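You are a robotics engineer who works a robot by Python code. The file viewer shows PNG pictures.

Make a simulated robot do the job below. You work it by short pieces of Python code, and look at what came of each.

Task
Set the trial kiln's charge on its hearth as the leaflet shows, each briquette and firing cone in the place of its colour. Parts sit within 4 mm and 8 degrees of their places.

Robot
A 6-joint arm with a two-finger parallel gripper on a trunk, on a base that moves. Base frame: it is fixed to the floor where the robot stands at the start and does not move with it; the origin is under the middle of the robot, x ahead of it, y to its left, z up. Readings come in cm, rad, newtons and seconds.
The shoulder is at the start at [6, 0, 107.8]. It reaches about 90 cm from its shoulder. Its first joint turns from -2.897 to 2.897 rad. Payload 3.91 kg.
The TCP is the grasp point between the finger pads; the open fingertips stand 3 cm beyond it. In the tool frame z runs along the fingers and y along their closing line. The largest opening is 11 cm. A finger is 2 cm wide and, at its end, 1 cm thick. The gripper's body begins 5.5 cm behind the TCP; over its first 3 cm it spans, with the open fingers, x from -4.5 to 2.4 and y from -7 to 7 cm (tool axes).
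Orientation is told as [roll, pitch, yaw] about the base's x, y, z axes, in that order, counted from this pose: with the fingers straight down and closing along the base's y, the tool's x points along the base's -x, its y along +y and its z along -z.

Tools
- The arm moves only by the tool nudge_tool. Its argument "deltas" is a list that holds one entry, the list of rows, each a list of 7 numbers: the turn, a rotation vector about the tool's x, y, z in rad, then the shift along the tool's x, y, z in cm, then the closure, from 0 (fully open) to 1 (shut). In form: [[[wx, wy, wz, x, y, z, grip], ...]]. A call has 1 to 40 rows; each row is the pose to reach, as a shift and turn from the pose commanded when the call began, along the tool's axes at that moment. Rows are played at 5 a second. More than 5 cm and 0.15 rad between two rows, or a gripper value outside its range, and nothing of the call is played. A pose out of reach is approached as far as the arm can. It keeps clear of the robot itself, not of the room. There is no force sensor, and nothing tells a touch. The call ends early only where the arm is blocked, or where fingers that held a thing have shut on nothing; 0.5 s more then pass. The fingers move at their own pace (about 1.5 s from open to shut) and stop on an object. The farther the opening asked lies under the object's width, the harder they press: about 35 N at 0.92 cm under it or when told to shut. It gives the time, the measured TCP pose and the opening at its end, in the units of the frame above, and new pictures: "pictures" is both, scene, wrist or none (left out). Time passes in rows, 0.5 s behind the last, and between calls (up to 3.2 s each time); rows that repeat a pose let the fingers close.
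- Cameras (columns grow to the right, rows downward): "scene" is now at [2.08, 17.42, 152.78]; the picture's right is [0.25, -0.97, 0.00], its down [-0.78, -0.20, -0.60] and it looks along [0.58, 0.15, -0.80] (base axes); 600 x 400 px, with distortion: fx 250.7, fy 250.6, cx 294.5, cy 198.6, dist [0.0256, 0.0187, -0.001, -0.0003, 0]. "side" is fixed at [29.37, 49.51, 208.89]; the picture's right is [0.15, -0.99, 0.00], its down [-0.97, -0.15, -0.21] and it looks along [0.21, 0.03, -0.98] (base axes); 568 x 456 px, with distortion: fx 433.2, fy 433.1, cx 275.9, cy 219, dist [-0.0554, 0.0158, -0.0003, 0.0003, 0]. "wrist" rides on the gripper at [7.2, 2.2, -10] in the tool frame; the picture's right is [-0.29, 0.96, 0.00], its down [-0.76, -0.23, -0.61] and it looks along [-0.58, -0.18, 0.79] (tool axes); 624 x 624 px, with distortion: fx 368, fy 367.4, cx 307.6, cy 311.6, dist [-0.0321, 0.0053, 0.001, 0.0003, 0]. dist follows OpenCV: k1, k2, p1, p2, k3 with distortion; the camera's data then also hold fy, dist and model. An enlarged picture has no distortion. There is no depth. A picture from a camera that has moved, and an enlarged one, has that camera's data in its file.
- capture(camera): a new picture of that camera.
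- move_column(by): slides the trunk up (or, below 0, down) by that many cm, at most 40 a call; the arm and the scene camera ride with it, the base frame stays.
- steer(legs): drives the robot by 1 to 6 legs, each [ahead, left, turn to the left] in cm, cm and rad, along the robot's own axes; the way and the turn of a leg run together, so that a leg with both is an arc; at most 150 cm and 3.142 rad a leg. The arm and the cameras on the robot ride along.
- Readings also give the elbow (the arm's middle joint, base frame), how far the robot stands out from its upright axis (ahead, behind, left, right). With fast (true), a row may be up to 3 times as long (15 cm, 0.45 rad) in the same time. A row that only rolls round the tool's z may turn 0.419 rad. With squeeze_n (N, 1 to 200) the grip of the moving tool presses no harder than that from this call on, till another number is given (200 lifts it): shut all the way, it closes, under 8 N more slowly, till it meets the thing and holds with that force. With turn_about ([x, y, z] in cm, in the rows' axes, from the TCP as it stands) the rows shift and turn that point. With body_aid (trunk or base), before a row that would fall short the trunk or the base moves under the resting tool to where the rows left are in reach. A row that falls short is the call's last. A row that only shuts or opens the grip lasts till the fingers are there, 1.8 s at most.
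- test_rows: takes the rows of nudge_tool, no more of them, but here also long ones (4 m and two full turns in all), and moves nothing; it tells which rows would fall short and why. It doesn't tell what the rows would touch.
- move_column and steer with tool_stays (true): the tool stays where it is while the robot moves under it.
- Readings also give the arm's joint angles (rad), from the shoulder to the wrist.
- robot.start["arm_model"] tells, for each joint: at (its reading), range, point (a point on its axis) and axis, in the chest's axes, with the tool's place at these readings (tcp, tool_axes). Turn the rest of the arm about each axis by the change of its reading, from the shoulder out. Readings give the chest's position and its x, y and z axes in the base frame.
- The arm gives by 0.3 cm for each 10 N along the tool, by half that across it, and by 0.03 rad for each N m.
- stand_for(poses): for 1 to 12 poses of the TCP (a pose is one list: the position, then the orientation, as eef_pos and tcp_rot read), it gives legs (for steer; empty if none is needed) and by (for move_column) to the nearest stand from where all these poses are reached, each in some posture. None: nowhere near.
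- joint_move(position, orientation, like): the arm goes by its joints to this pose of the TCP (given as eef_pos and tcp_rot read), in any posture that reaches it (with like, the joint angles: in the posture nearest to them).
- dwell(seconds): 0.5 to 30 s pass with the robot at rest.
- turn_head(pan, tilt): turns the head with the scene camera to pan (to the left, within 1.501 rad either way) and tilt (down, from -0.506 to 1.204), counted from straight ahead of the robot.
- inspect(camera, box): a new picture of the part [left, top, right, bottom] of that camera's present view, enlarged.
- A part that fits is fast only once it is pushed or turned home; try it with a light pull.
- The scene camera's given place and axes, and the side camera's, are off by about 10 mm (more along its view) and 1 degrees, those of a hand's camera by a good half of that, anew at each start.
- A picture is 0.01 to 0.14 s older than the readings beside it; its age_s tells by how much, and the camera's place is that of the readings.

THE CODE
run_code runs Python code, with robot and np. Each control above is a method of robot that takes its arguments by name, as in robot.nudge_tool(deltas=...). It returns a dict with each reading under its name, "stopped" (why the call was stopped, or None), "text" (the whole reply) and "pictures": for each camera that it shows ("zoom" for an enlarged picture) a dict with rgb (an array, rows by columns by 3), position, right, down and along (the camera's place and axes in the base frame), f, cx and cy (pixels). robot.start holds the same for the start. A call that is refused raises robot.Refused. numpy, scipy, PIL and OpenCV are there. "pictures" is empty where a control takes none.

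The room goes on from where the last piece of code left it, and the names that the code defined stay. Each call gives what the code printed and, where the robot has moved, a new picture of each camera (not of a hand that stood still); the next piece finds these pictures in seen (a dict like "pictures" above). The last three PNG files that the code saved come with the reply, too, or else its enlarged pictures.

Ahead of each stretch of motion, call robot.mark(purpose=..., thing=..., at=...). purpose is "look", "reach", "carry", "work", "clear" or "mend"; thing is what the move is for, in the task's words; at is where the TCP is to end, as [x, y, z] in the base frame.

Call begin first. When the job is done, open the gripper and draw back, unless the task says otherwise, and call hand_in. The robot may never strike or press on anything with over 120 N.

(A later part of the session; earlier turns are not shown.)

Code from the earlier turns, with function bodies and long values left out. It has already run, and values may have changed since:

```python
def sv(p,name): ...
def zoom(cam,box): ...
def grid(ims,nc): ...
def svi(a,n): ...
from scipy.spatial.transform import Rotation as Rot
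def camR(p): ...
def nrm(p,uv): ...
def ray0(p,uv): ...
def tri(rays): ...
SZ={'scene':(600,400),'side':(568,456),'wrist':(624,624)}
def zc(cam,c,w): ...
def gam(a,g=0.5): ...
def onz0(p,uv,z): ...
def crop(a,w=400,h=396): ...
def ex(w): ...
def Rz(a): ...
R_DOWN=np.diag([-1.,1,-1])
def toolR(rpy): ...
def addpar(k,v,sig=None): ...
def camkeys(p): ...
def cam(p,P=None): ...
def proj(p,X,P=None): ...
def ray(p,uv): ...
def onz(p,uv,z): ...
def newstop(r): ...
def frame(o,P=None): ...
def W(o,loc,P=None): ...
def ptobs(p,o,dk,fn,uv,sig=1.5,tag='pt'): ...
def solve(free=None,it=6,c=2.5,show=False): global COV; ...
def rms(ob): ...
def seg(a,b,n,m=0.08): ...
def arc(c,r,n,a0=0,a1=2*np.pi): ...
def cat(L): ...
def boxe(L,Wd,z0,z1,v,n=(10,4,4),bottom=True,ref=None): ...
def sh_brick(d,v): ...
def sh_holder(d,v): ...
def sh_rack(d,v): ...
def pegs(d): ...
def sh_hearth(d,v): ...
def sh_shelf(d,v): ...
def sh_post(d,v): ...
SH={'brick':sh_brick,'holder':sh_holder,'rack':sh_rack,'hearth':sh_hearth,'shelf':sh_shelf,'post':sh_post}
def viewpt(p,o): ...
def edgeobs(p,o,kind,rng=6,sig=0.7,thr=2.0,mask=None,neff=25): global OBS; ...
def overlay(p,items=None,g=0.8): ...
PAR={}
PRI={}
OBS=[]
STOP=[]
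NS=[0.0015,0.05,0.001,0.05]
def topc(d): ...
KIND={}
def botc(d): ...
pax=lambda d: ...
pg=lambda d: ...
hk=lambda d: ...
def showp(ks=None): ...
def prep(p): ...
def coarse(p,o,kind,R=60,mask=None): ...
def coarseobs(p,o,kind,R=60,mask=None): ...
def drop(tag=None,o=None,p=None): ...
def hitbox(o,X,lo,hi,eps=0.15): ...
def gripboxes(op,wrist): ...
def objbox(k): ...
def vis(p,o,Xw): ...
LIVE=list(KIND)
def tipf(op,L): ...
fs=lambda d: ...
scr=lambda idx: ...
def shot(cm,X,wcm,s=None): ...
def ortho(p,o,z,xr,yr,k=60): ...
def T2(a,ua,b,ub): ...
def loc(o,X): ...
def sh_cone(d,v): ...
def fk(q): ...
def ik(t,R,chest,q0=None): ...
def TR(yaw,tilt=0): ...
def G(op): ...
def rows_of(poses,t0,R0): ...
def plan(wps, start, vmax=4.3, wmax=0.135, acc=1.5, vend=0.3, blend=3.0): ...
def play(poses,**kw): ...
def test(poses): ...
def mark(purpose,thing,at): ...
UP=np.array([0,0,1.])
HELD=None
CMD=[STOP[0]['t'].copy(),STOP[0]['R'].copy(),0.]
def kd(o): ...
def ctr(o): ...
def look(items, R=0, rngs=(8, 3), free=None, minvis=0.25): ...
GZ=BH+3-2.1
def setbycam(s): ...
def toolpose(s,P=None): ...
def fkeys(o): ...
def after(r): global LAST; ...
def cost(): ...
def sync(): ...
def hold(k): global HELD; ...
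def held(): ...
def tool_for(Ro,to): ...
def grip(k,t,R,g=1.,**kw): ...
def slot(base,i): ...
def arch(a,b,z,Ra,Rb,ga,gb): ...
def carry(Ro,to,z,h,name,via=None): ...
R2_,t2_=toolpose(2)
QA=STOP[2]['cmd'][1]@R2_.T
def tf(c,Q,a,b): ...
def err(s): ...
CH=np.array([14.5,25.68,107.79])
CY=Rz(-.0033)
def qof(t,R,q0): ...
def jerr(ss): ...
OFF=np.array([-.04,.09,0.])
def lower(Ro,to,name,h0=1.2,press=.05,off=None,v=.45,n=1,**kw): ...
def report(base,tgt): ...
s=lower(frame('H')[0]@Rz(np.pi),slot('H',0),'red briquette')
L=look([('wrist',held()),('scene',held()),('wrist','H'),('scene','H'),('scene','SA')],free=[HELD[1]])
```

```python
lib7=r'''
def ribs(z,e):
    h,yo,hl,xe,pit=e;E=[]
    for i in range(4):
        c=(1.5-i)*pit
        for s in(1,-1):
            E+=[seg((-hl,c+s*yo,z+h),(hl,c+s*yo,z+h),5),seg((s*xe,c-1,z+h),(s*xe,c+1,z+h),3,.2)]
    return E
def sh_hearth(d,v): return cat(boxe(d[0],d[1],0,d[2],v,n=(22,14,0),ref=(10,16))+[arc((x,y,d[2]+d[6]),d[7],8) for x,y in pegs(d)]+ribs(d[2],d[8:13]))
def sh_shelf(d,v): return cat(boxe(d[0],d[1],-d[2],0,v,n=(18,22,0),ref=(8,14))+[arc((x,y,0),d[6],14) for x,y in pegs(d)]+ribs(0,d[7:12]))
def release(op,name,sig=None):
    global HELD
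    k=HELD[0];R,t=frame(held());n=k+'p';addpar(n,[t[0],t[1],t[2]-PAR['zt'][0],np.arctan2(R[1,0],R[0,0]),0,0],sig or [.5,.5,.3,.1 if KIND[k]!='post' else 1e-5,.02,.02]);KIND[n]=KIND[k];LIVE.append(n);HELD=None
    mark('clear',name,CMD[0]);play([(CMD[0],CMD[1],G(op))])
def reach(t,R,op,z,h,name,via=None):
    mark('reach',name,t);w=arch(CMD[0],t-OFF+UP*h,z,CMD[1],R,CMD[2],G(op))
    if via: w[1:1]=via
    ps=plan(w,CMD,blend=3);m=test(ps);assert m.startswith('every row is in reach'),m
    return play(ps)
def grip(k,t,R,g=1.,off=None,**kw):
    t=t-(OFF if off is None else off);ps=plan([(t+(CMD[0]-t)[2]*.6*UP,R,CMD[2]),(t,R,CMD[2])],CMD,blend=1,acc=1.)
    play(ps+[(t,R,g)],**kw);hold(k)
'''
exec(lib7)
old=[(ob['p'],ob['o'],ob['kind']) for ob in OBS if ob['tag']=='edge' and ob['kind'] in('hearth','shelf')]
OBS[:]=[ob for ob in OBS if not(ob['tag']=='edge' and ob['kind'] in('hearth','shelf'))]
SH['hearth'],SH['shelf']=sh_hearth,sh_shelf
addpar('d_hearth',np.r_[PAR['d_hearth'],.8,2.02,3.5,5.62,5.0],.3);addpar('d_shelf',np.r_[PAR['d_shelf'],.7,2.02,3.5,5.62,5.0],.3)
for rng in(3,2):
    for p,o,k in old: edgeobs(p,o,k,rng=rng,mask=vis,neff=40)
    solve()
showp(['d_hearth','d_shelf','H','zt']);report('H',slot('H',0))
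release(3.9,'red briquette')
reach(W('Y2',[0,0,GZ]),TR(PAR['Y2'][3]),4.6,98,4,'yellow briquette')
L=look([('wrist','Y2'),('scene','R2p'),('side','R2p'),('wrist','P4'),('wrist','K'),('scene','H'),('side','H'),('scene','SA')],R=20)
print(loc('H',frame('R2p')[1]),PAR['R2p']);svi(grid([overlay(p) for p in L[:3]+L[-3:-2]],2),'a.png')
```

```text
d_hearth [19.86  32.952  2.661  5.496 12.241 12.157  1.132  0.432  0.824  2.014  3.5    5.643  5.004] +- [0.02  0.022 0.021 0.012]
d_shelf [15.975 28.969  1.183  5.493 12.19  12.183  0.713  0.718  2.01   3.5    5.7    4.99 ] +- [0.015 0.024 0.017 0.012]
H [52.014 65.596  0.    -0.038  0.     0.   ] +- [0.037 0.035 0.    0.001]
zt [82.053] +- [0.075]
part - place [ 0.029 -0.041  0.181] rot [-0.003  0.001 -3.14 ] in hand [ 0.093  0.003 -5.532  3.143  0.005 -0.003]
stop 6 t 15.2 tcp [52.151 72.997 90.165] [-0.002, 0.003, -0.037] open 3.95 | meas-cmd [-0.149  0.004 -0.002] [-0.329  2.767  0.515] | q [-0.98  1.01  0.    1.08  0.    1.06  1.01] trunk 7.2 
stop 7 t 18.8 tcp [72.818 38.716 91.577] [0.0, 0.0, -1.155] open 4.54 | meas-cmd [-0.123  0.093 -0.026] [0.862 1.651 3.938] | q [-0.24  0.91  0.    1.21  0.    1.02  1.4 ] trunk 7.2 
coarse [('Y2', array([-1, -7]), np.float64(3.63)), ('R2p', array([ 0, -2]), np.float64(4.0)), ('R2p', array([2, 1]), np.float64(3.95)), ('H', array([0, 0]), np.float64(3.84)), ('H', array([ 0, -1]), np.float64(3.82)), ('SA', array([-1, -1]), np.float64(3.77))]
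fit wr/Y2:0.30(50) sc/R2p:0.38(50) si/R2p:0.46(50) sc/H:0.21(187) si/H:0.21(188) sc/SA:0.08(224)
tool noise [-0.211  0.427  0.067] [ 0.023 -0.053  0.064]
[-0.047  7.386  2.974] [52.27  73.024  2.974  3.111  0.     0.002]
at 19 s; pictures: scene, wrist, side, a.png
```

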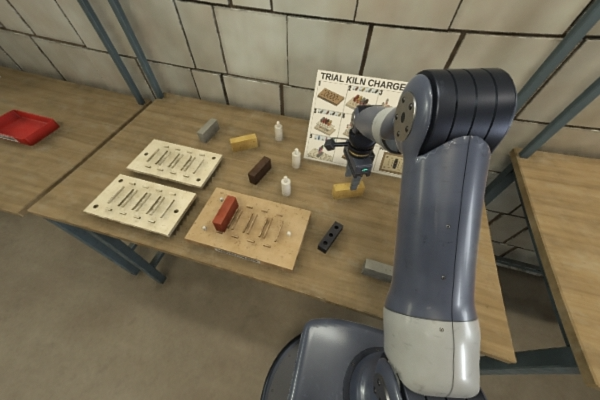

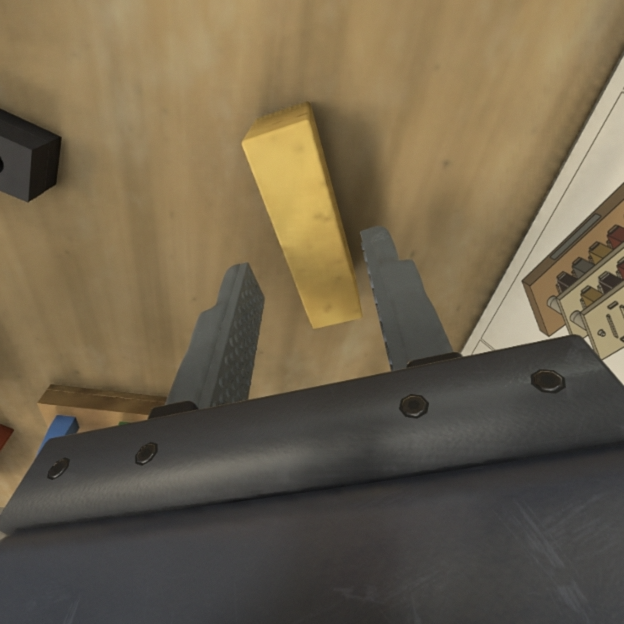

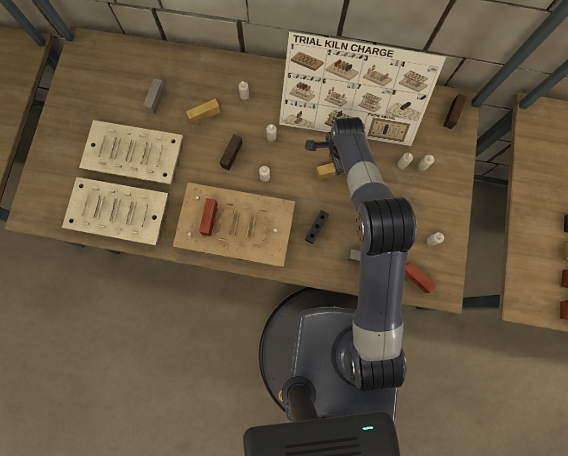

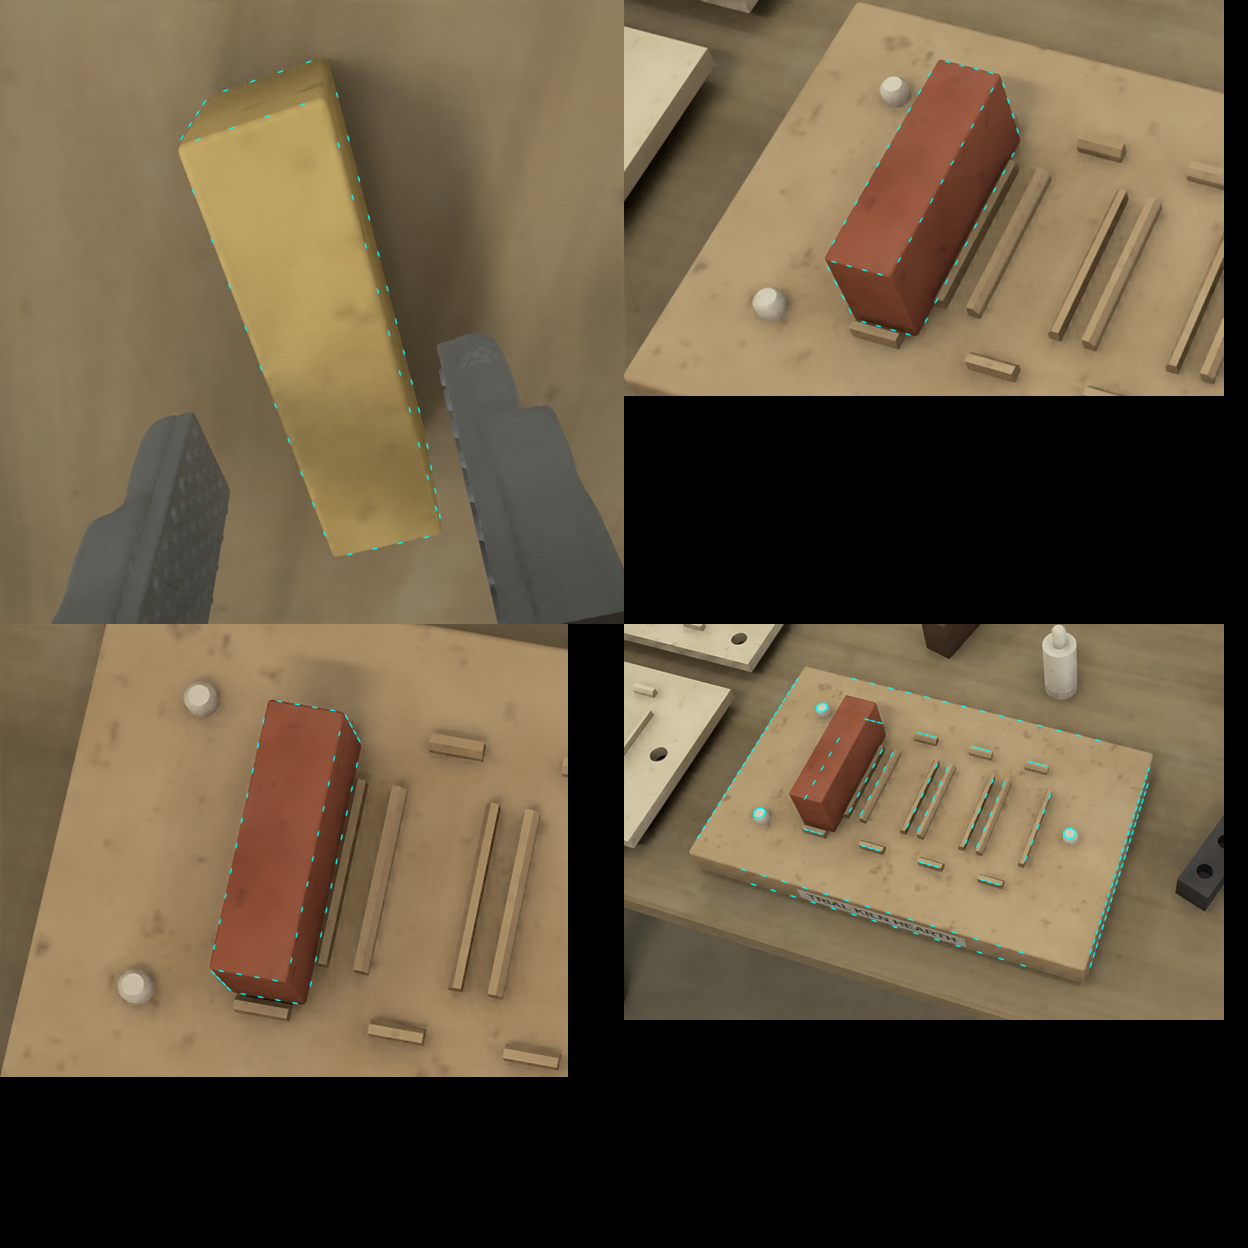

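```python
vis0=vis
def vis(p,o,Xw):
    ok=vis0(p,o,Xw)
    if kd(o) in('brick','holder') and (o in INSLOT): ok&=loc(o,Xw)[:,2]>1.0
    return ok
INSLOT={'R2p','Y2p','G2p','B2p','G1p','R1p','B1p','Y1p','Kp'}
drop(o='R2p');drop(o=('h3_R2',5));look([('scene','R2p'),('side','R2p')],free=['R2p']);print(loc('H',frame('R2p')[1]),PAR['R2p'])
HZ=2.82;OFF=np.array([-.11,.07,0.])
def slot(base,i): return W(base,[0,(1.5-i)*5.0,HZ if base=='H' else 0.02])
grip('Y2',W('Y2',[0,0,GZ]),TR(PAR['Y2'][3]))
assert 2.3<LAST['opening']<3
carry(frame('H')[0],slot('H',1),99,1.8,'yellow briquette')
L=look([('wrist',held()),('scene',held()),('side',held()),('wrist','H'),('wrist','R2p'),('scene','H'),('scene','SA')],R=20)
report('H',slot('H',1));svi(grid([overlay(p) for p in L[:2]],2),'a.png')
```

```text
fit sc/R2p:0.19(34) si/R2p:0.21(34)
tool noise [-0.211  0.427  0.067] [ 0.023 -0.053  0.064]
[0.007 7.427 2.913] [52.326 73.063  2.913  3.108  0.006 -0.003]
stop 8 t 21.0 tcp [73.115 38.848 87.864] [-0.002, 0.0, -1.155] open 2.74 | meas-cmd [0.083 0.158 0.274] [0.258 3.062 3.318] | q [-0.25  0.99  0.    1.21  0.    0.95  1.4 ] trunk 7.2 
in hand [ 0.011 -0.197 -5.824 -0.003  0.003 -0.001]
stop 9 t 24.4 tcp [51.896 68.755 92.402] [-0.004, 0.003, -0.034] open 2.74 | meas-cmd [-0.242  0.403 -0.082] [-1.763  2.36  -1.353] | q [-0.94  0.88  0.    1.24  0.    1.02  0.97] trunk 7.2 
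Traceback (most recent call last):
  File "code24", line 14, in <module>
    L=look([('wrist',held()),('scene',held()),('side',held()),('wrist','H'),('wrist','R2p'),('scene','H'),('scene','SA')],R=20)
  File "code6", line 5, in zc
    return zoom(cam,[x,y,x+w,y+h])
  File "code2", line 2, in zoom
    return robot.inspect(camera=cam,box=[float(b) for b in box])['pictures']['zoom']
           ~~~~~~~~~~~~~^^^^^^^^^^^^^^^^^^^^^^^^^^^^^^^^^^^^^^^^
Refused: -1e-06 is not a number from 0 to 624
at 24 s; pictures: scene, wrist, side, 182_zoom.png, 188_zoom.png, 190_zoom.png
```

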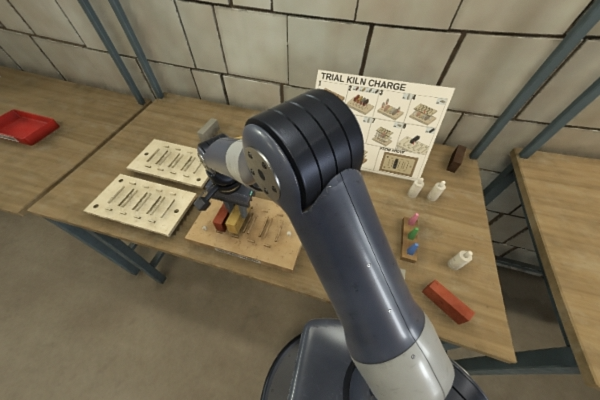

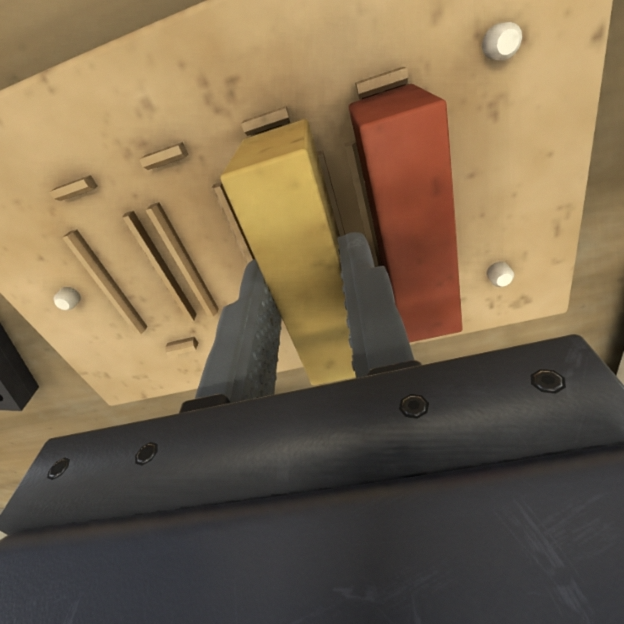

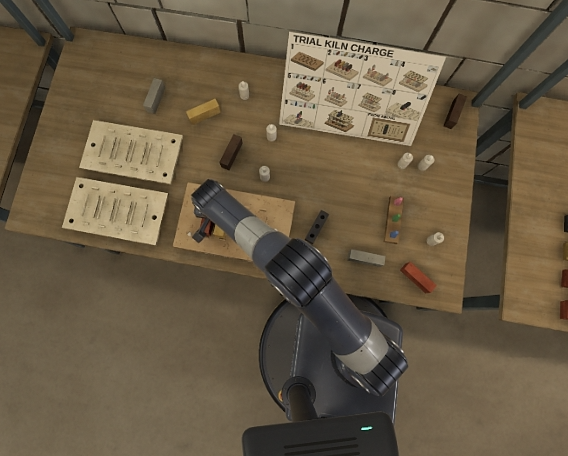

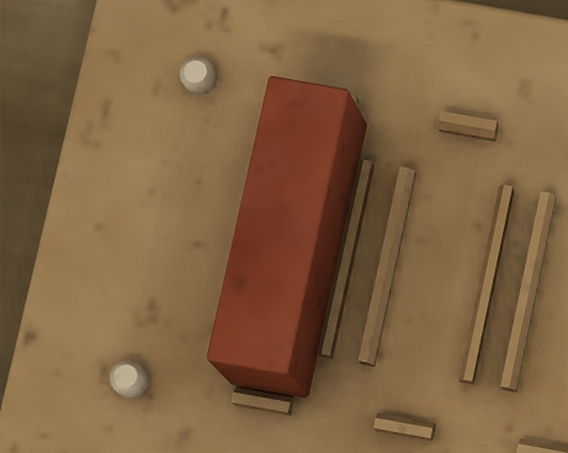

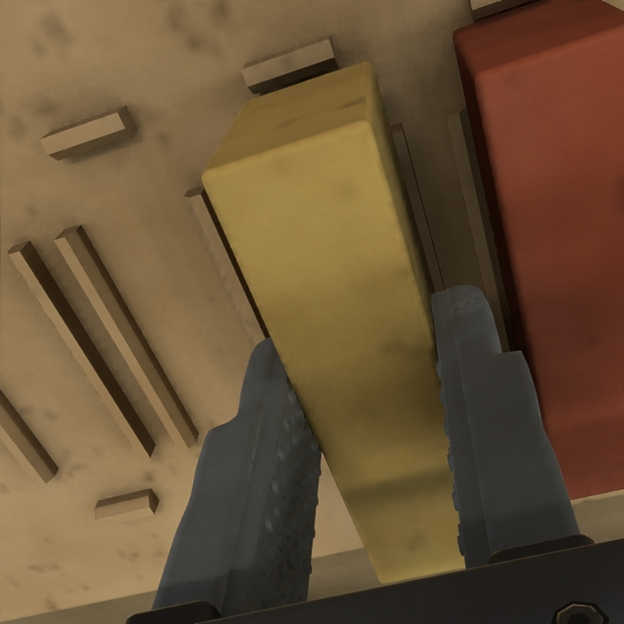

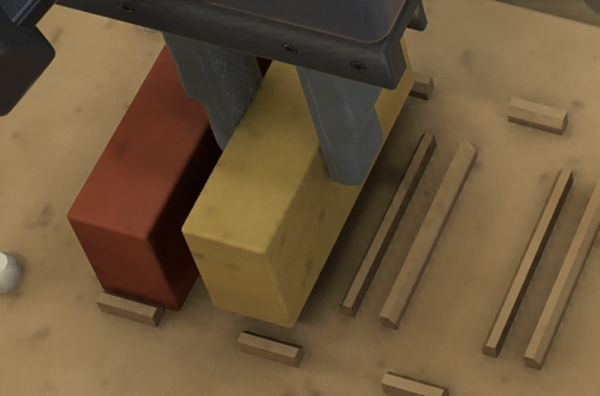

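```python
def zc(cam,c,w):
    Wd,H=SZ[cam];w=min(w,Wd-1);h=w*H/Wd
    x=max(min(c[0]-w/2,Wd-w-.01),0);y=max(min(c[1]-h/2,H-h-.01),0)
    return zoom(cam,[x,y,x+w,y+h])
L=look([('wrist',held()),('scene',held()),('side',held()),('wrist','H'),('wrist','R2p'),('scene','H'),('scene','SA')],R=20)
report('H',slot('H',1));svi(grid([overlay(p) for p in L[:3:2]],2),'a.png')
jerr(range(1,10))
print([ (STOP[s_]['r']['time_s'],np.round(np.array(STOP[s_]['r']['eef_pos'])-toolpose(s_)[1],2)) for s_ in range(10)])
print([p['position'] for p in L if p['cam']=='wrist'],STOP[9]['full']['wrist']['position'],seen['wrist']['position'])
print(robot.capture(camera='wrist')['text'])
```

```text
coarse [(('h8_Y2', 9), array([10, -1]), np.float64(3.41)), (('h8_Y2', 9), array([-1, -3]), np.float64(3.94)), ('H', array([ 1, -2]), np.float64(3.61)), ('R2p', array([ 9, -5]), np.float64(3.98)), ('H', array([0, 0]), np.float64(3.79)), ('SA', array([-1, -1]), np.float64(3.79))]
fit wr/h8_Y2:0.29(31) sc/h8_Y2:0.25(32) wr/H:0.31(104) wr/R2p:0.28(24) sc/H:0.26(87) sc/SA:0.08(211)
tool noise [ 0.685 -0.392  0.657] [ 0.021 -0.112 -0.013]
part - place [-0.236  0.432  1.776] rot [-0.001  0.002 -0.   ] in hand [-0.004  0.002 -5.753 -0.003  0.002 -0.002]
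1 read-cmd [-3.  -0.8  0.2 -2.   0.3  3.4] cam-cmd [-4.1 -0.2 -1.1 -1.2  0.8  4. ] moved [ 0.  1.  0. -2.  0.  1.]
2 read-cmd [-3.4  0.8 -6.6  0.6  7.8  6.5] cam-cmd [-4.6  2.9 -7.4  1.3  8.   6.5] moved [  173.   463.  -213.     2.  -250. -1347.]
3 read-cmd [-0.2 -2.3  2.9  3.3  0.8 -0.3] cam-cmd [-1.1 -2.1  1.6  1.4  3.8 -0.2] moved [ 11.  73.  21.   2. -98. -16.]
4 read-cmd [-1.1 -2.8 -2.  -1.5  9.4  0.7] cam-cmd [ -3.3   6.1 -12.   -0.4  12.7   0.2] moved [-1468.    66.  -309.    -7.   250.  2676.]
5 read-cmd [  0.7 -10.2   5.   -1.1   0.8  -2. ] cam-cmd [-1.9 -3.2 -2.9 -0.1  4.2  1.1] moved [ 12.  25.   1.   5. -32.  -9.]
6 read-cmd [ 0.7 -5.2  9.  -1.1 -6.2 -2. ] cam-cmd [-1.1 -0.7  1.2  1.9  0.6 -0.7] moved [ 0.  5.  4.  0. -7.  0.]
7 read-cmd [ 1.9 -5.   3.1  0.1  0.8 -5.5] cam-cmd [-0.5 -1.1  0.6  0.6  1.8 -4.2] moved [737. -94. 133.   0. -41. 382.]
8 read-cmd [-1.4 -4.7 -1.8  0.1  6.4 -2.7] cam-cmd [-1.9 -1.8 -7.1  0.9 11.6 -2.3] moved [ -4.  73.  -2.   0. -70.   4.]
9 read-cmd [-3.1 -3.8  2.8  0.1  0.9  3.2] cam-cmd [-5.9  4.4 -5.3  1.   2.6  5.8] moved [-691. -105.   35.    0.   73. -430.]
[(0.0, array([-0.01,  0.12, -0.01])), (2.1, array([-0.06, -0.13, -0.04])), (5.4, array([-0.04, -0.1 ,  0.05])), (7.2, array([-0.01,  0.04, -0.16])), (13.2, array([ 0.04, -0.06,  0.18])), (14.3, array([ 0.01, -0.08,  0.03])), (15.2, array([ 0.05,  0.02, -0.08])), (18.8, array([0.09, 0.04, 0.08])), (21.0, array([-0.07, -0.2 , -0.11])), (24.4, array([ 0.05, -0.03,  0.19]))]
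[array([ 44.87,  71.22, 102.34]), array([ 44.87,  71.22, 102.34]), array([ 44.87,  71.22, 102.34])] [ 44.87  71.22 102.34] [ 44.87  71.22 102.34]
taken
at 24 s; pictures: a.png
```

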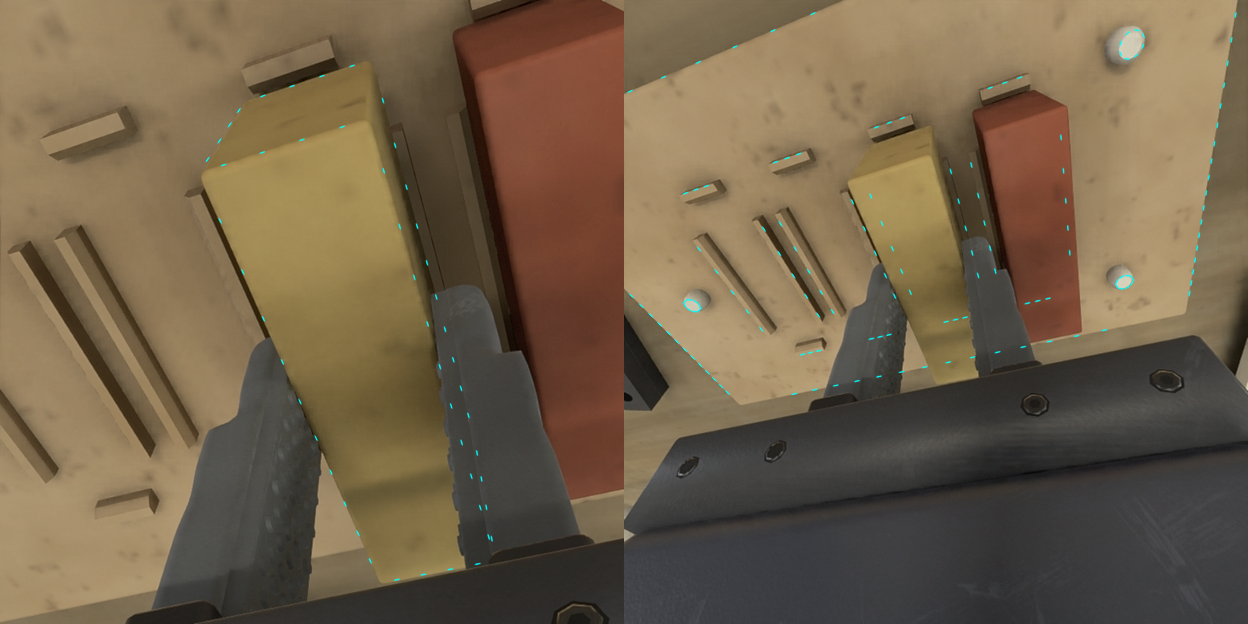

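```python
def approach(Ro,to,h,name,off=None,n=3,**kw):
    t,R=tool_for(Ro,to);t=t-(OFF if off is None else off);mark('carry',name,t);t=t+UP*h
    rv=Rot.from_matrix(CMD[1].T@R).as_rotvec();ps=[]
    for i in range(1,n+1):
        a=min(1,i/max(1,n//2));b=i/n;ps.append((CMD[0]+(t-CMD[0])*[a,a,b],CMD[1]@ex(rv*a),CMD[2]))
    return play(ps,**kw)
s=approach(frame('H')[0],slot('H',1),1.0,'yellow briquette',off=np.array([-.13,.13,0]));jerr([s])
L=look([('wrist',held()),('wrist','H'),('wrist','R2p')],free=[HELD[1]]);report('H',slot('H',1));svi(overlay(L[0]),'a.png')
```

```text
stop 10 t 25.4 tcp [52.19  68.252 91.679] [-0.004, 0.002, -0.034] open 2.74 | meas-cmd [-0.079  0.208  0.063] [-1.13   1.097  0.49 ] | q [-0.93  0.89  0.    1.25  0.    1.    0.96] trunk 7.2 
10 read-cmd [-1.6 -3.6  1.9 -0.1 -0.2  1.8] cam-cmd [-3.5  2.2 -6.8  0.3  6.2  2.8] moved [  7.  11.  10.   0. -23.  -7.]
fit wr/h8_Y2:0.47(30) wr/H:0.26(95) wr/R2p:0.33(26)
tool noise [ 0.727  0.114 -0.009] [-0.046  0.035 -0.12 ]
part - place [-0.008  0.12   0.941] rot [0.002 0.002 0.   ] in hand [-0.005  0.012 -5.756 -0.004  0.005 -0.001]
at 25 s; pictures: scene, wrist, side, a.png
```

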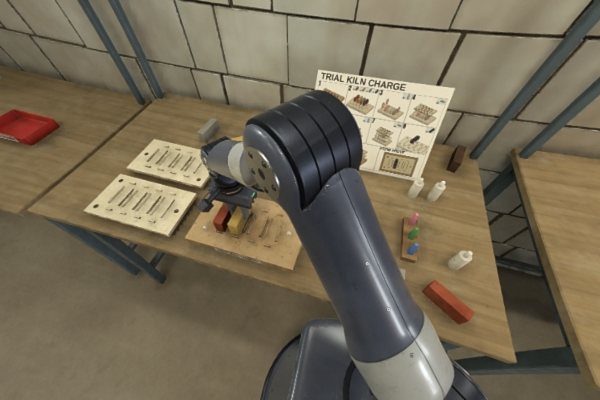

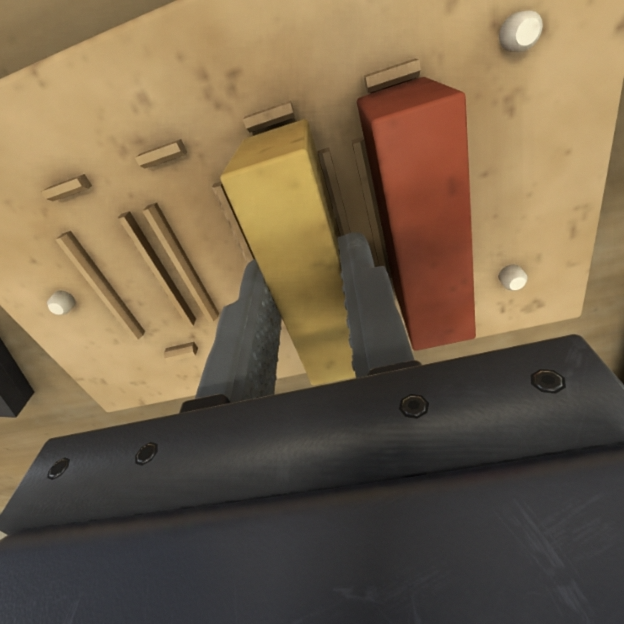

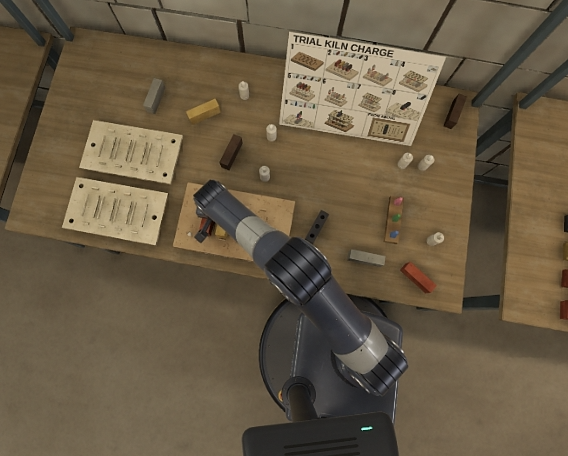

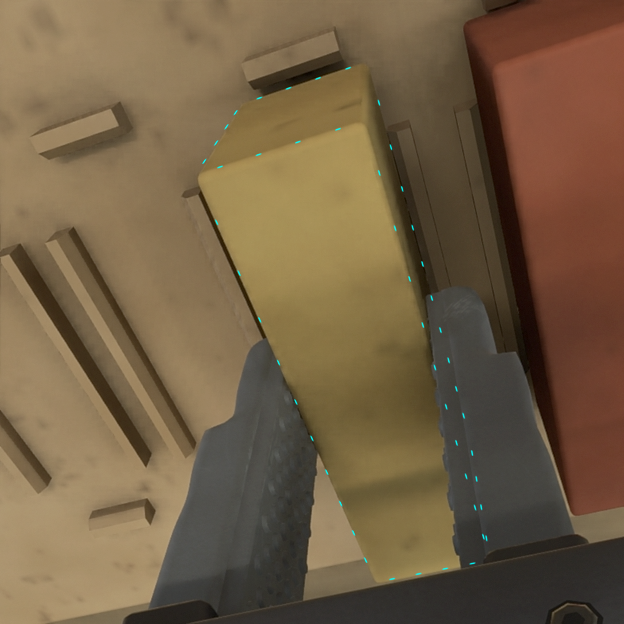

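```python
NS[:]=[.0012,.07,.0008,.05]
for s_ in range(len(STOP)):
    PRI['n_wrist%d'%s_][1][:]=[NS[0]]*3+[NS[1]]*3;PRI['n_scene%d'%s_][1][:]=[NS[2]]*3+[NS[3]]*3
def report(base,tgt):
    R,t=frame(held());Rb,tb=frame(base);d=(t-tgt)@Rb;print('part - place',d,'rot',Rot.from_matrix(Rb.T@R).as_euler('xyz'),'in hand',PAR[HELD[1]],'err',err(len(STOP)-1)*[1,1,1,1e3,1e3,1e3]);return d
s=approach(frame('H')[0],slot('H',1),-.08,'yellow briquette',off=np.array([-.13,.19,0]),n=4)
L=look([('wrist',held()),('wrist','H'),('wrist','R2p')],free=[HELD[1]]);d=report('H',slot('H',1));im0=overlay(L[0])
assert abs(d[2])<.2 and np.abs(d[:2]).max()<.2
release(3.9,'yellow briquette')
OFF=np.array([-.09,.1,0])
reach(W('G2',[0,0,GZ]),TR(PAR['G2'][3]),4.6,98,4,'grey briquette')
L=look([('wrist','G2'),('scene','Y2p'),('side','Y2p'),('wrist','rack'),('wrist','K'),('wrist','R1'),('scene','H'),('scene','SA')],R=20)
print(loc('H',frame('Y2p')[1]),PAR['Y2p'],err(len(STOP)-1));svi(grid([im0]+[overlay(p) for p in L[:3]],2),'a.png')
```

```text
stop 11 t 26.4 tcp [52.256 68.269 90.759] [-0.002, 0.0, -0.036] open 2.74 | meas-cmd [-0.011  0.281  0.22 ] [ 2.663 -0.298 -0.81 ] | q [-0.93  0.91  0.    1.26  0.    0.98  0.96] trunk 7.2 
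fit wr/h8_Y2:0.42(30) wr/H:0.28(85) wr/R2p:0.53(23)
tool noise [ 0.993  0.129 -0.005] [-0.092 -0.05  -0.098]
part - place [0.027 0.066 0.044] rot [ 0.004 -0.    -0.001] in hand [-0.004  0.015 -5.754 -0.004  0.006 -0.001] err [-0.103  0.231  0.122  3.656 -0.168 -0.816]
stop 12 t 27.7 tcp [52.297 68.149 90.459] [-0.011, -0.002, -0.036] open 3.96 | meas-cmd [ 0.031  0.161 -0.081] [-6.118  0.09  -2.637] | q [-0.93  0.91  0.    1.25 -0.01  0.98  0.97] trunk 7.2 
stop 13 t 31.5 tcp [47.464 26.121 91.699] [-0.003, -0.004, -1.626] open 4.55 | meas-cmd [-0.003  0.088  0.105] [-4.954  1.418  3.19 ] | q [-0.02  0.42  0.    2.17 -0.01  0.56  1.65] trunk 7.2 
coarse [('G2', array([ 0, -2]), np.float64(2.89)), ('Y2p', array([1, 0]), np.float64(3.79)), ('Y2p', array([-1, -1]), np.float64(3.74)), ('rack', array([ 0, -2]), np.float64(2.77)), ('H', array([0, 0]), np.float64(3.83)), ('SA', array([-1, -1]), np.float64(3.77))]
fit wr/G2:0.30(50) sc/Y2p:0.29(34) si/Y2p:0.20(34) wr/rack:0.21(24) sc/H:0.18(175) sc/SA:0.07(225)
tool noise [ 0.144  0.58  -0.011] [ 0.004 -0.056 -0.083]
[-0.01   2.521  2.938] [52.155 68.189  2.938 -0.037  0.003 -0.001] [ 0.004  0.028  0.023 -0.005  0.002  0.003]
at 32 s; pictures: scene, wrist, side, a.png
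```

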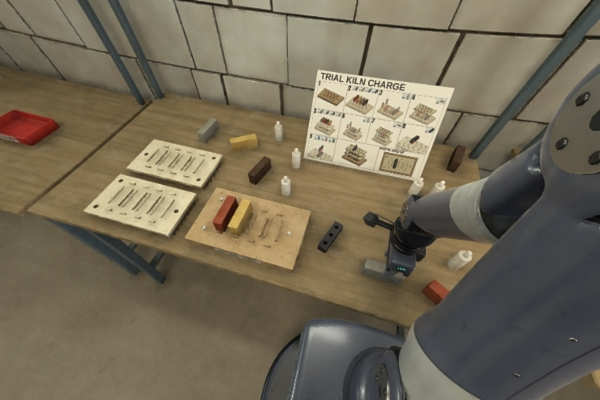

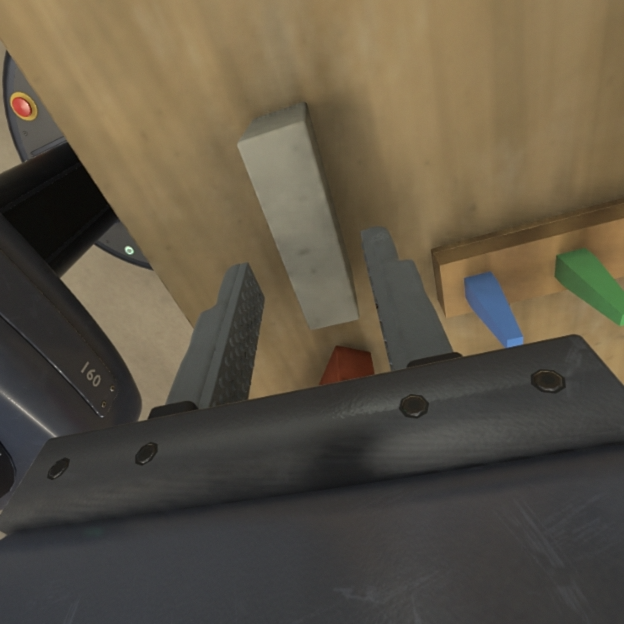

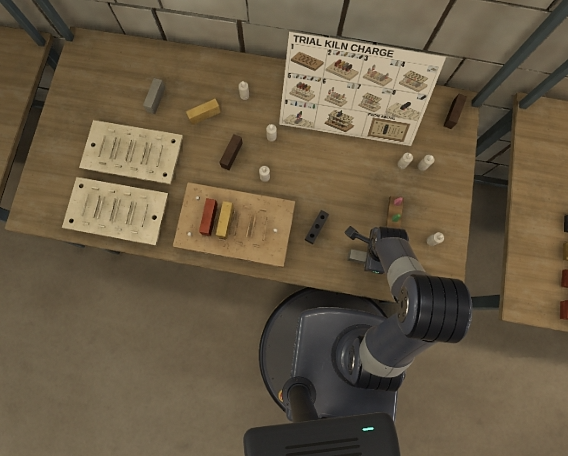

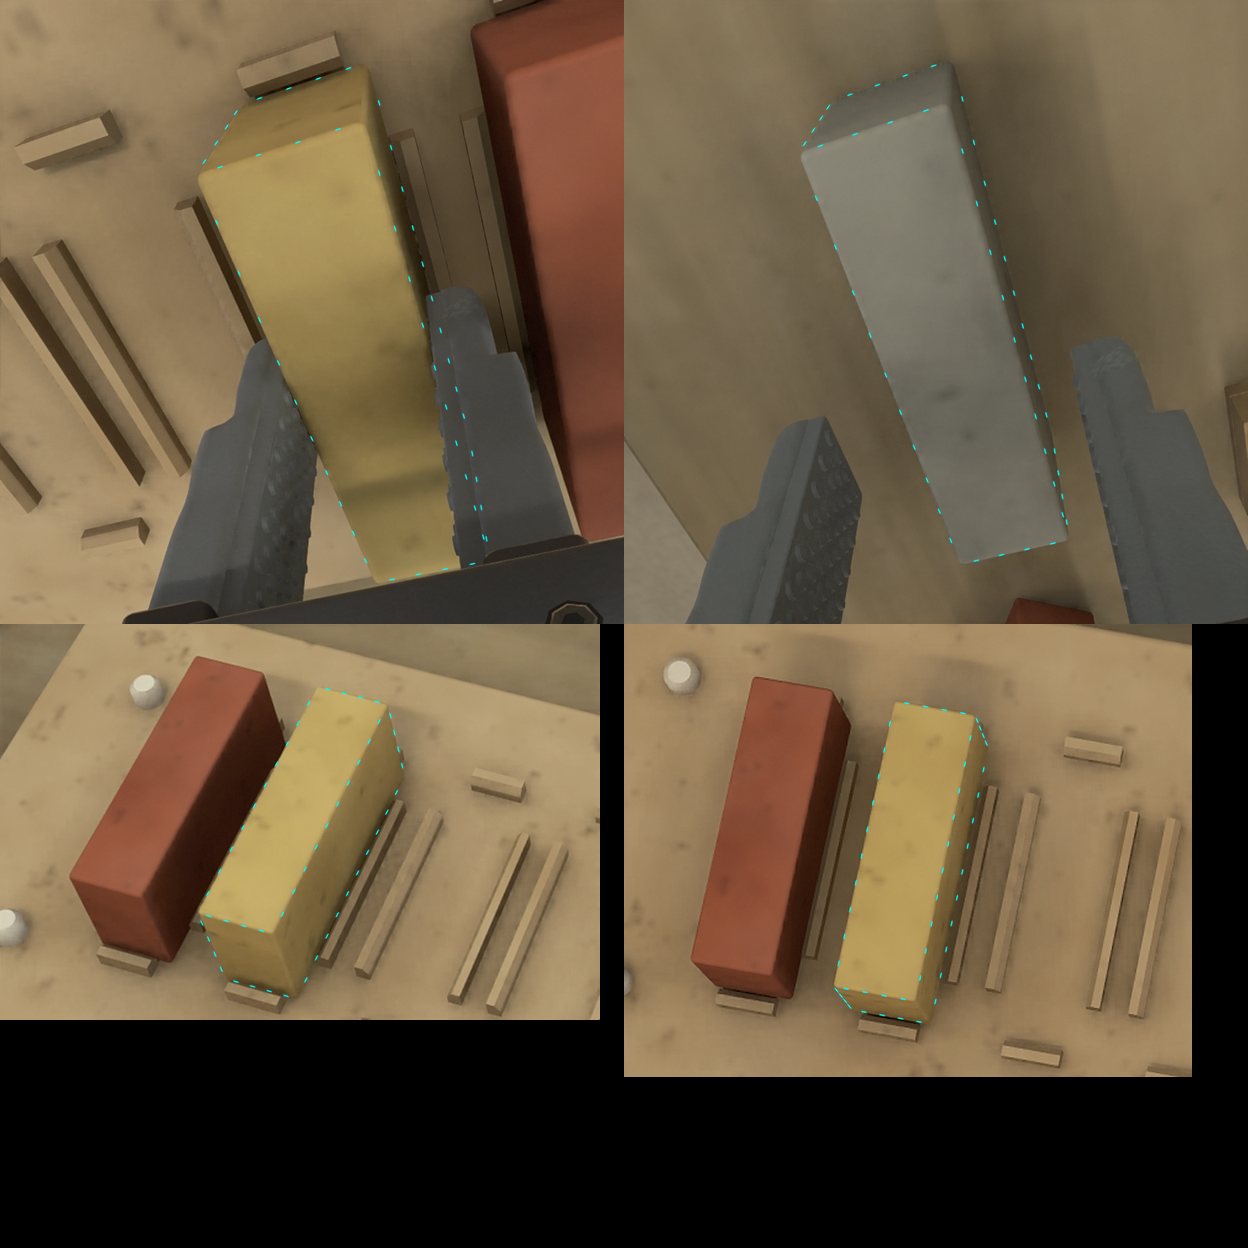

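```python
lib8=r'''
def hold(k):
    global HELD
    s=len(STOP)-1;R,t=toolpose(s);Ro,to=frame(k);B=R@R_DOWN;Q=B.T@Ro
    z=Q[:,2];ax=np.cross([0,0,1],z);w=ax/max(np.linalg.norm(ax),1e-9)*np.arccos(np.clip(z[2],-1,1));Y=ex(w).T@Q;v=np.r_[B.T@(to-t),np.arctan2(Y[1,0],Y[0,0]),w[0],w[1]]
    print('in hand',v);v[1]=0;v[4]=0;v[3]=np.round(v[3]/(np.pi/2))*np.pi/2 if KIND[k]!='post' else 0
    n='h%d_%s'%(s,k);addpar(n,v,[.2,.04,.12,.02 if KIND[k]!='post' else 1e-5,.015,.02]);KIND[n]=KIND[k];LIVE.remove(k);HELD=(k,n)
def carry(Ro,to,z,h,name,via=None,**kw):
    t,R=tool_for(Ro,to);mark('carry',name,t);w=arch(CMD[0],t-OFFH+UP*h,z,CMD[1],R,CMD[2],CMD[2])
    if via: w[1:1]=via
    w[-1:]=[(w[-1][0]+UP*1.2,R,CMD[2]),w[-1]+(.7,)]
    ps=plan(w,CMD,blend=4,**kw);m=test(ps);assert m.startswith('every row is in reach'),m
    return play(ps)
def setdown(Ro,to,name,h0=1.05,press=.08,gain=.4,n=4,**kw):
    e=err(len(STOP)-1)[:3];off=OFFH+gain*(e-OFFH)*[1,1,0];t,R=tool_for(Ro,to);mark('carry',name,t);t=t-off
    z0=CMD[0][2];z1=t[2]+h0;ps=[(np.r_[t[:2],z],R,CMD[2]) for z in [z0+(z1-z0)*a for a in(.3,.65,1)]+list(np.linspace(z1,t[2]-press,n+1)[1:])]
    return play(ps,**kw)
'''
exec(lib8);OFFH=np.array([-.12,.17,0.])
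grip('G2',W('G2',[0,0,GZ]),TR(PAR['G2'][3]),off=np.array([-.02,.06,.05]))
assert 2.3<LAST['opening']<3
carry(frame('H')[0],slot('H',2),98,1.7,'grey briquette')
L=look([('wrist',held()),('scene',held()),('wrist','H'),('wrist','Y2p'),('scene','H'),('scene','SA')],R=20)
report('H',slot('H',2));svi(grid([overlay(p) for p in L[:2]],2),'a.png')
```

```text
stop 14 t 33.3 tcp [47.385 26.124 87.677] [0.004, -0.004, -1.626] open 2.76 | meas-cmd [-0.035  0.036  0.106] [-4.096 -4.491  5.528] | q [-0.02  0.56  0.    2.19 -0.01  0.39  1.65] trunk 7.2 
in hand [-0.047 -0.013 -5.606 -0.006 -0.005  0.004]
stop 15 t 37.5 tcp [52.289 63.056 92.118] [-0.004, -0.001, -0.043] open 2.76 | meas-cmd [ 0.169  0.055 -0.079] [-3.335  2.449 -1.652] | q [-0.87  0.8   0.    1.42 -0.    0.92  0.91] trunk 7.2 
coarse [(('h14_G2', 15), array([-1, -4]), np.float64(3.33)), (('h14_G2', 15), array([-2,  5]), np.float64(3.68)), ('H', array([0, 2]), np.float64(3.57)), ('Y2p', array([0, 8]), np.float64(3.8)), ('H', array([0, 0]), np.float64(3.73)), ('SA', array([ 0, -1]), np.float64(3.77))]
fit wr/h14_G2:0.25(31) sc/h14_G2:0.27(27) wr/H:0.25(70) wr/Y2p:0.26(27) sc/H:0.26(121) sc/SA:0.07(226)
tool noise [-0.555 -0.223  0.282] [-0.065  0.035 -0.056]
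part - place [ 0.129 -0.088  1.544] rot [-0.004 -0.002 -0.002] in hand [-0.118  0.003 -5.618 -0.     0.    -0.   ] err [ 0.097  0.092 -0.131 -3.971  2.256 -1.525]
at 38 s; pictures: scene, wrist, side, a.png
```

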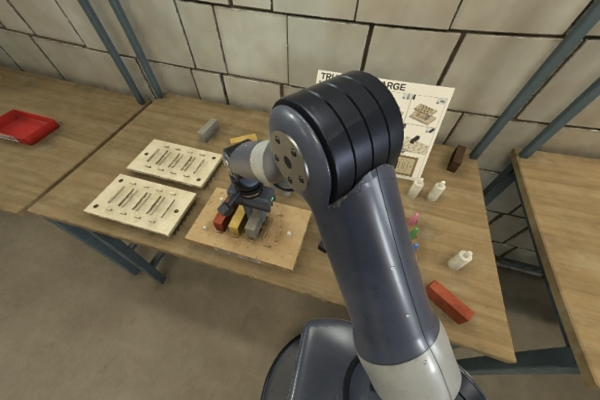

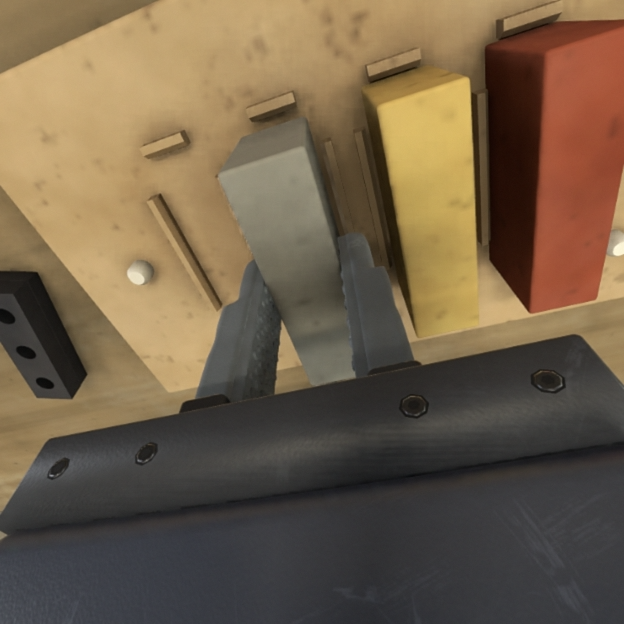

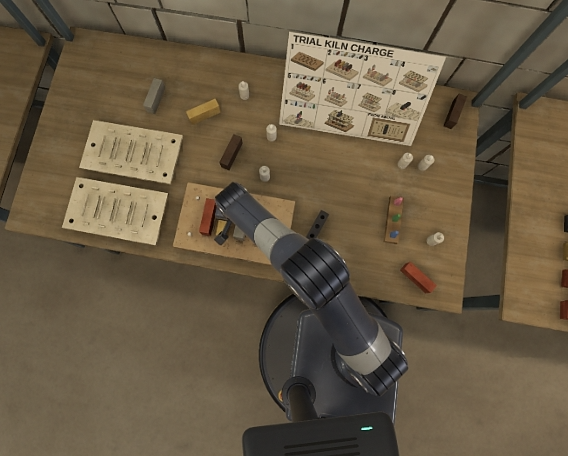

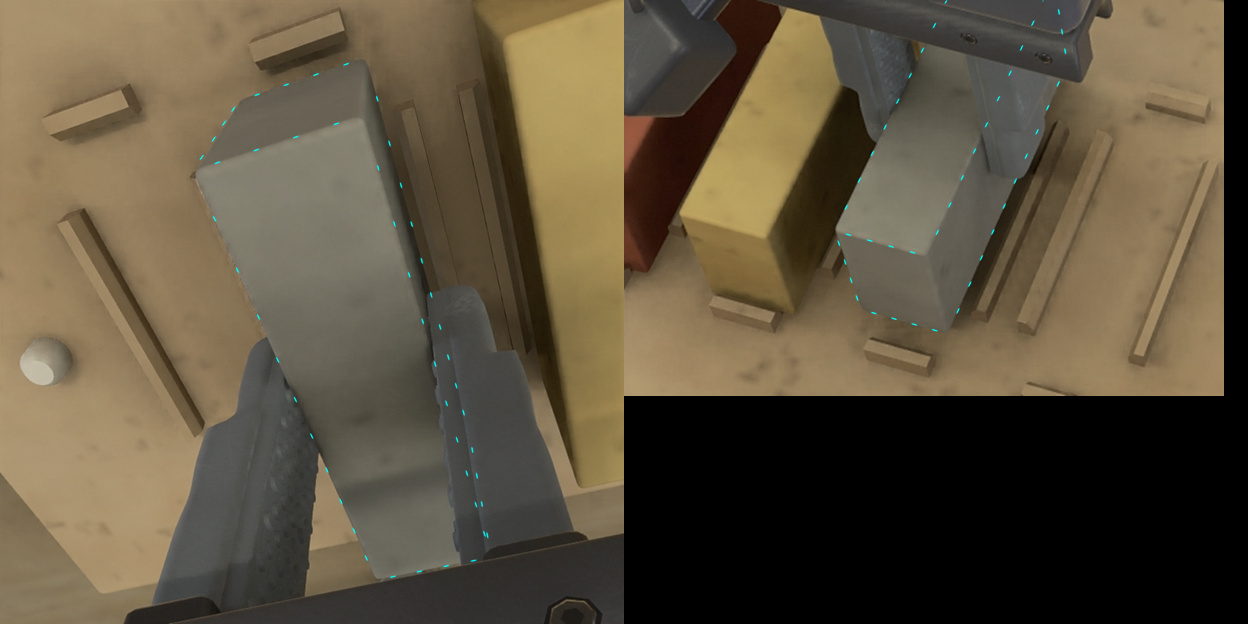

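```python
OFFH=np.array([-.07,.15,0.])
setdown(frame('H')[0],slot('H',2),'grey briquette')
L=look([('wrist',held()),('wrist','H'),('wrist','Y2p')],free=[HELD[1]]);d=report('H',slot('H',2));im0=overlay(L[0])
assert abs(d[2])<.2 and np.abs(d[:2]).max()<.2
tB=W('B2',[-2,0,5.0]);RB=TR(PAR['B2'][3],.58)
print(ik(tB,RB,CH),ik(tB+UP*12,RB,CH))
release(3.9,'grey briquette')
reach(tB,RB,4.6,99,4,'brown briquette',via=[(np.array([62,42,99.]),TR(-.2,.1),G(4.3)),(np.array([80,8,99.]),TR(-.28,.42),G(4.6))])
L=look([('wrist','B2'),('scene','G2p'),('side','G2p'),('scene','H'),('scene','SA')],R=25)
print(loc('H',frame('G2p')[1]),PAR['G2p'],err(len(STOP)-1));svi(grid([im0]+[overlay(p) for p in L[:3]],2),'a.png')
```

```text
stop 16 t 39.1 tcp [52.059 63.209 90.727] [-0.002, -0.003, -0.041] open 2.76 | meas-cmd [-0.046  0.173  0.286] [-1.886 -3.005 -4.056] | q [-0.87  0.83  0.    1.42 -0.    0.89  0.91] trunk 7.2 
fit wr/h14_G2:0.39(31) wr/H:0.24(57) wr/Y2p:0.35(23)
tool noise [ 0.702 -0.866  1.155] [ 0.014  0.01  -0.094]
part - place [-0.01   0.054  0.111] rot [ 0.    -0.004 -0.003] in hand [-0.119  0.007 -5.618 -0.001  0.001 -0.   ] err [-0.032  0.183  0.192 -1.181 -3.871 -2.903]
(array([ 0.291,  1.432,  0.   ,  0.402,  0.007,  0.728, -0.013]), np.float64(3.9247241975336044e-14)) (array([ 0.291,  1.276,  0.   ,  0.357,  0.006,  0.93 , -0.011]), np.float64(1.1397105481592007e-11))
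stop 17 t 39.7 tcp [52.126 63.141 90.419] [0.0, -0.001, -0.043] open 3.95 | meas-cmd [ 0.02   0.105 -0.023] [-0.141 -3.861 -4.803] | q [-0.87  0.83  0.    1.43 -0.    0.88  0.91] trunk 7.2 
stop 18 t 45.6 tcp [96.142  3.498 91.068] [-0.001, -0.58, -0.279] open 4.56 | meas-cmd [ 0.343  0.343 -0.015] [-0.068  1.521  1.838] | q [ 0.28  1.38  0.    0.39  0.    0.79 -0.01] trunk 7.2 
coarse [('B2', array([-1,  4]), np.float64(3.55)), ('G2p', array([ 1, -1]), np.float64(3.84)), ('G2p', array([0, 0]), np.float64(3.71)), ('H', array([0, 0]), np.float64(3.88)), ('SA', array([-1, -1]), np.float64(3.77))]
fit wr/B2:0.30(46) sc/G2p:0.26(34) si/G2p:0.25(34) sc/H:0.19(165) sc/SA:0.06(225)
tool noise [ 0.296  0.902 -0.04 ] [-0.084  0.071  0.059]
[ 0.003 -2.482  2.912] [51.984 63.197  2.912 -0.04  -0.    -0.007] [0.253 0.423 0.04  0.    0.002 0.002]
at 46 s; pictures: scene, wrist, side, a.png
```

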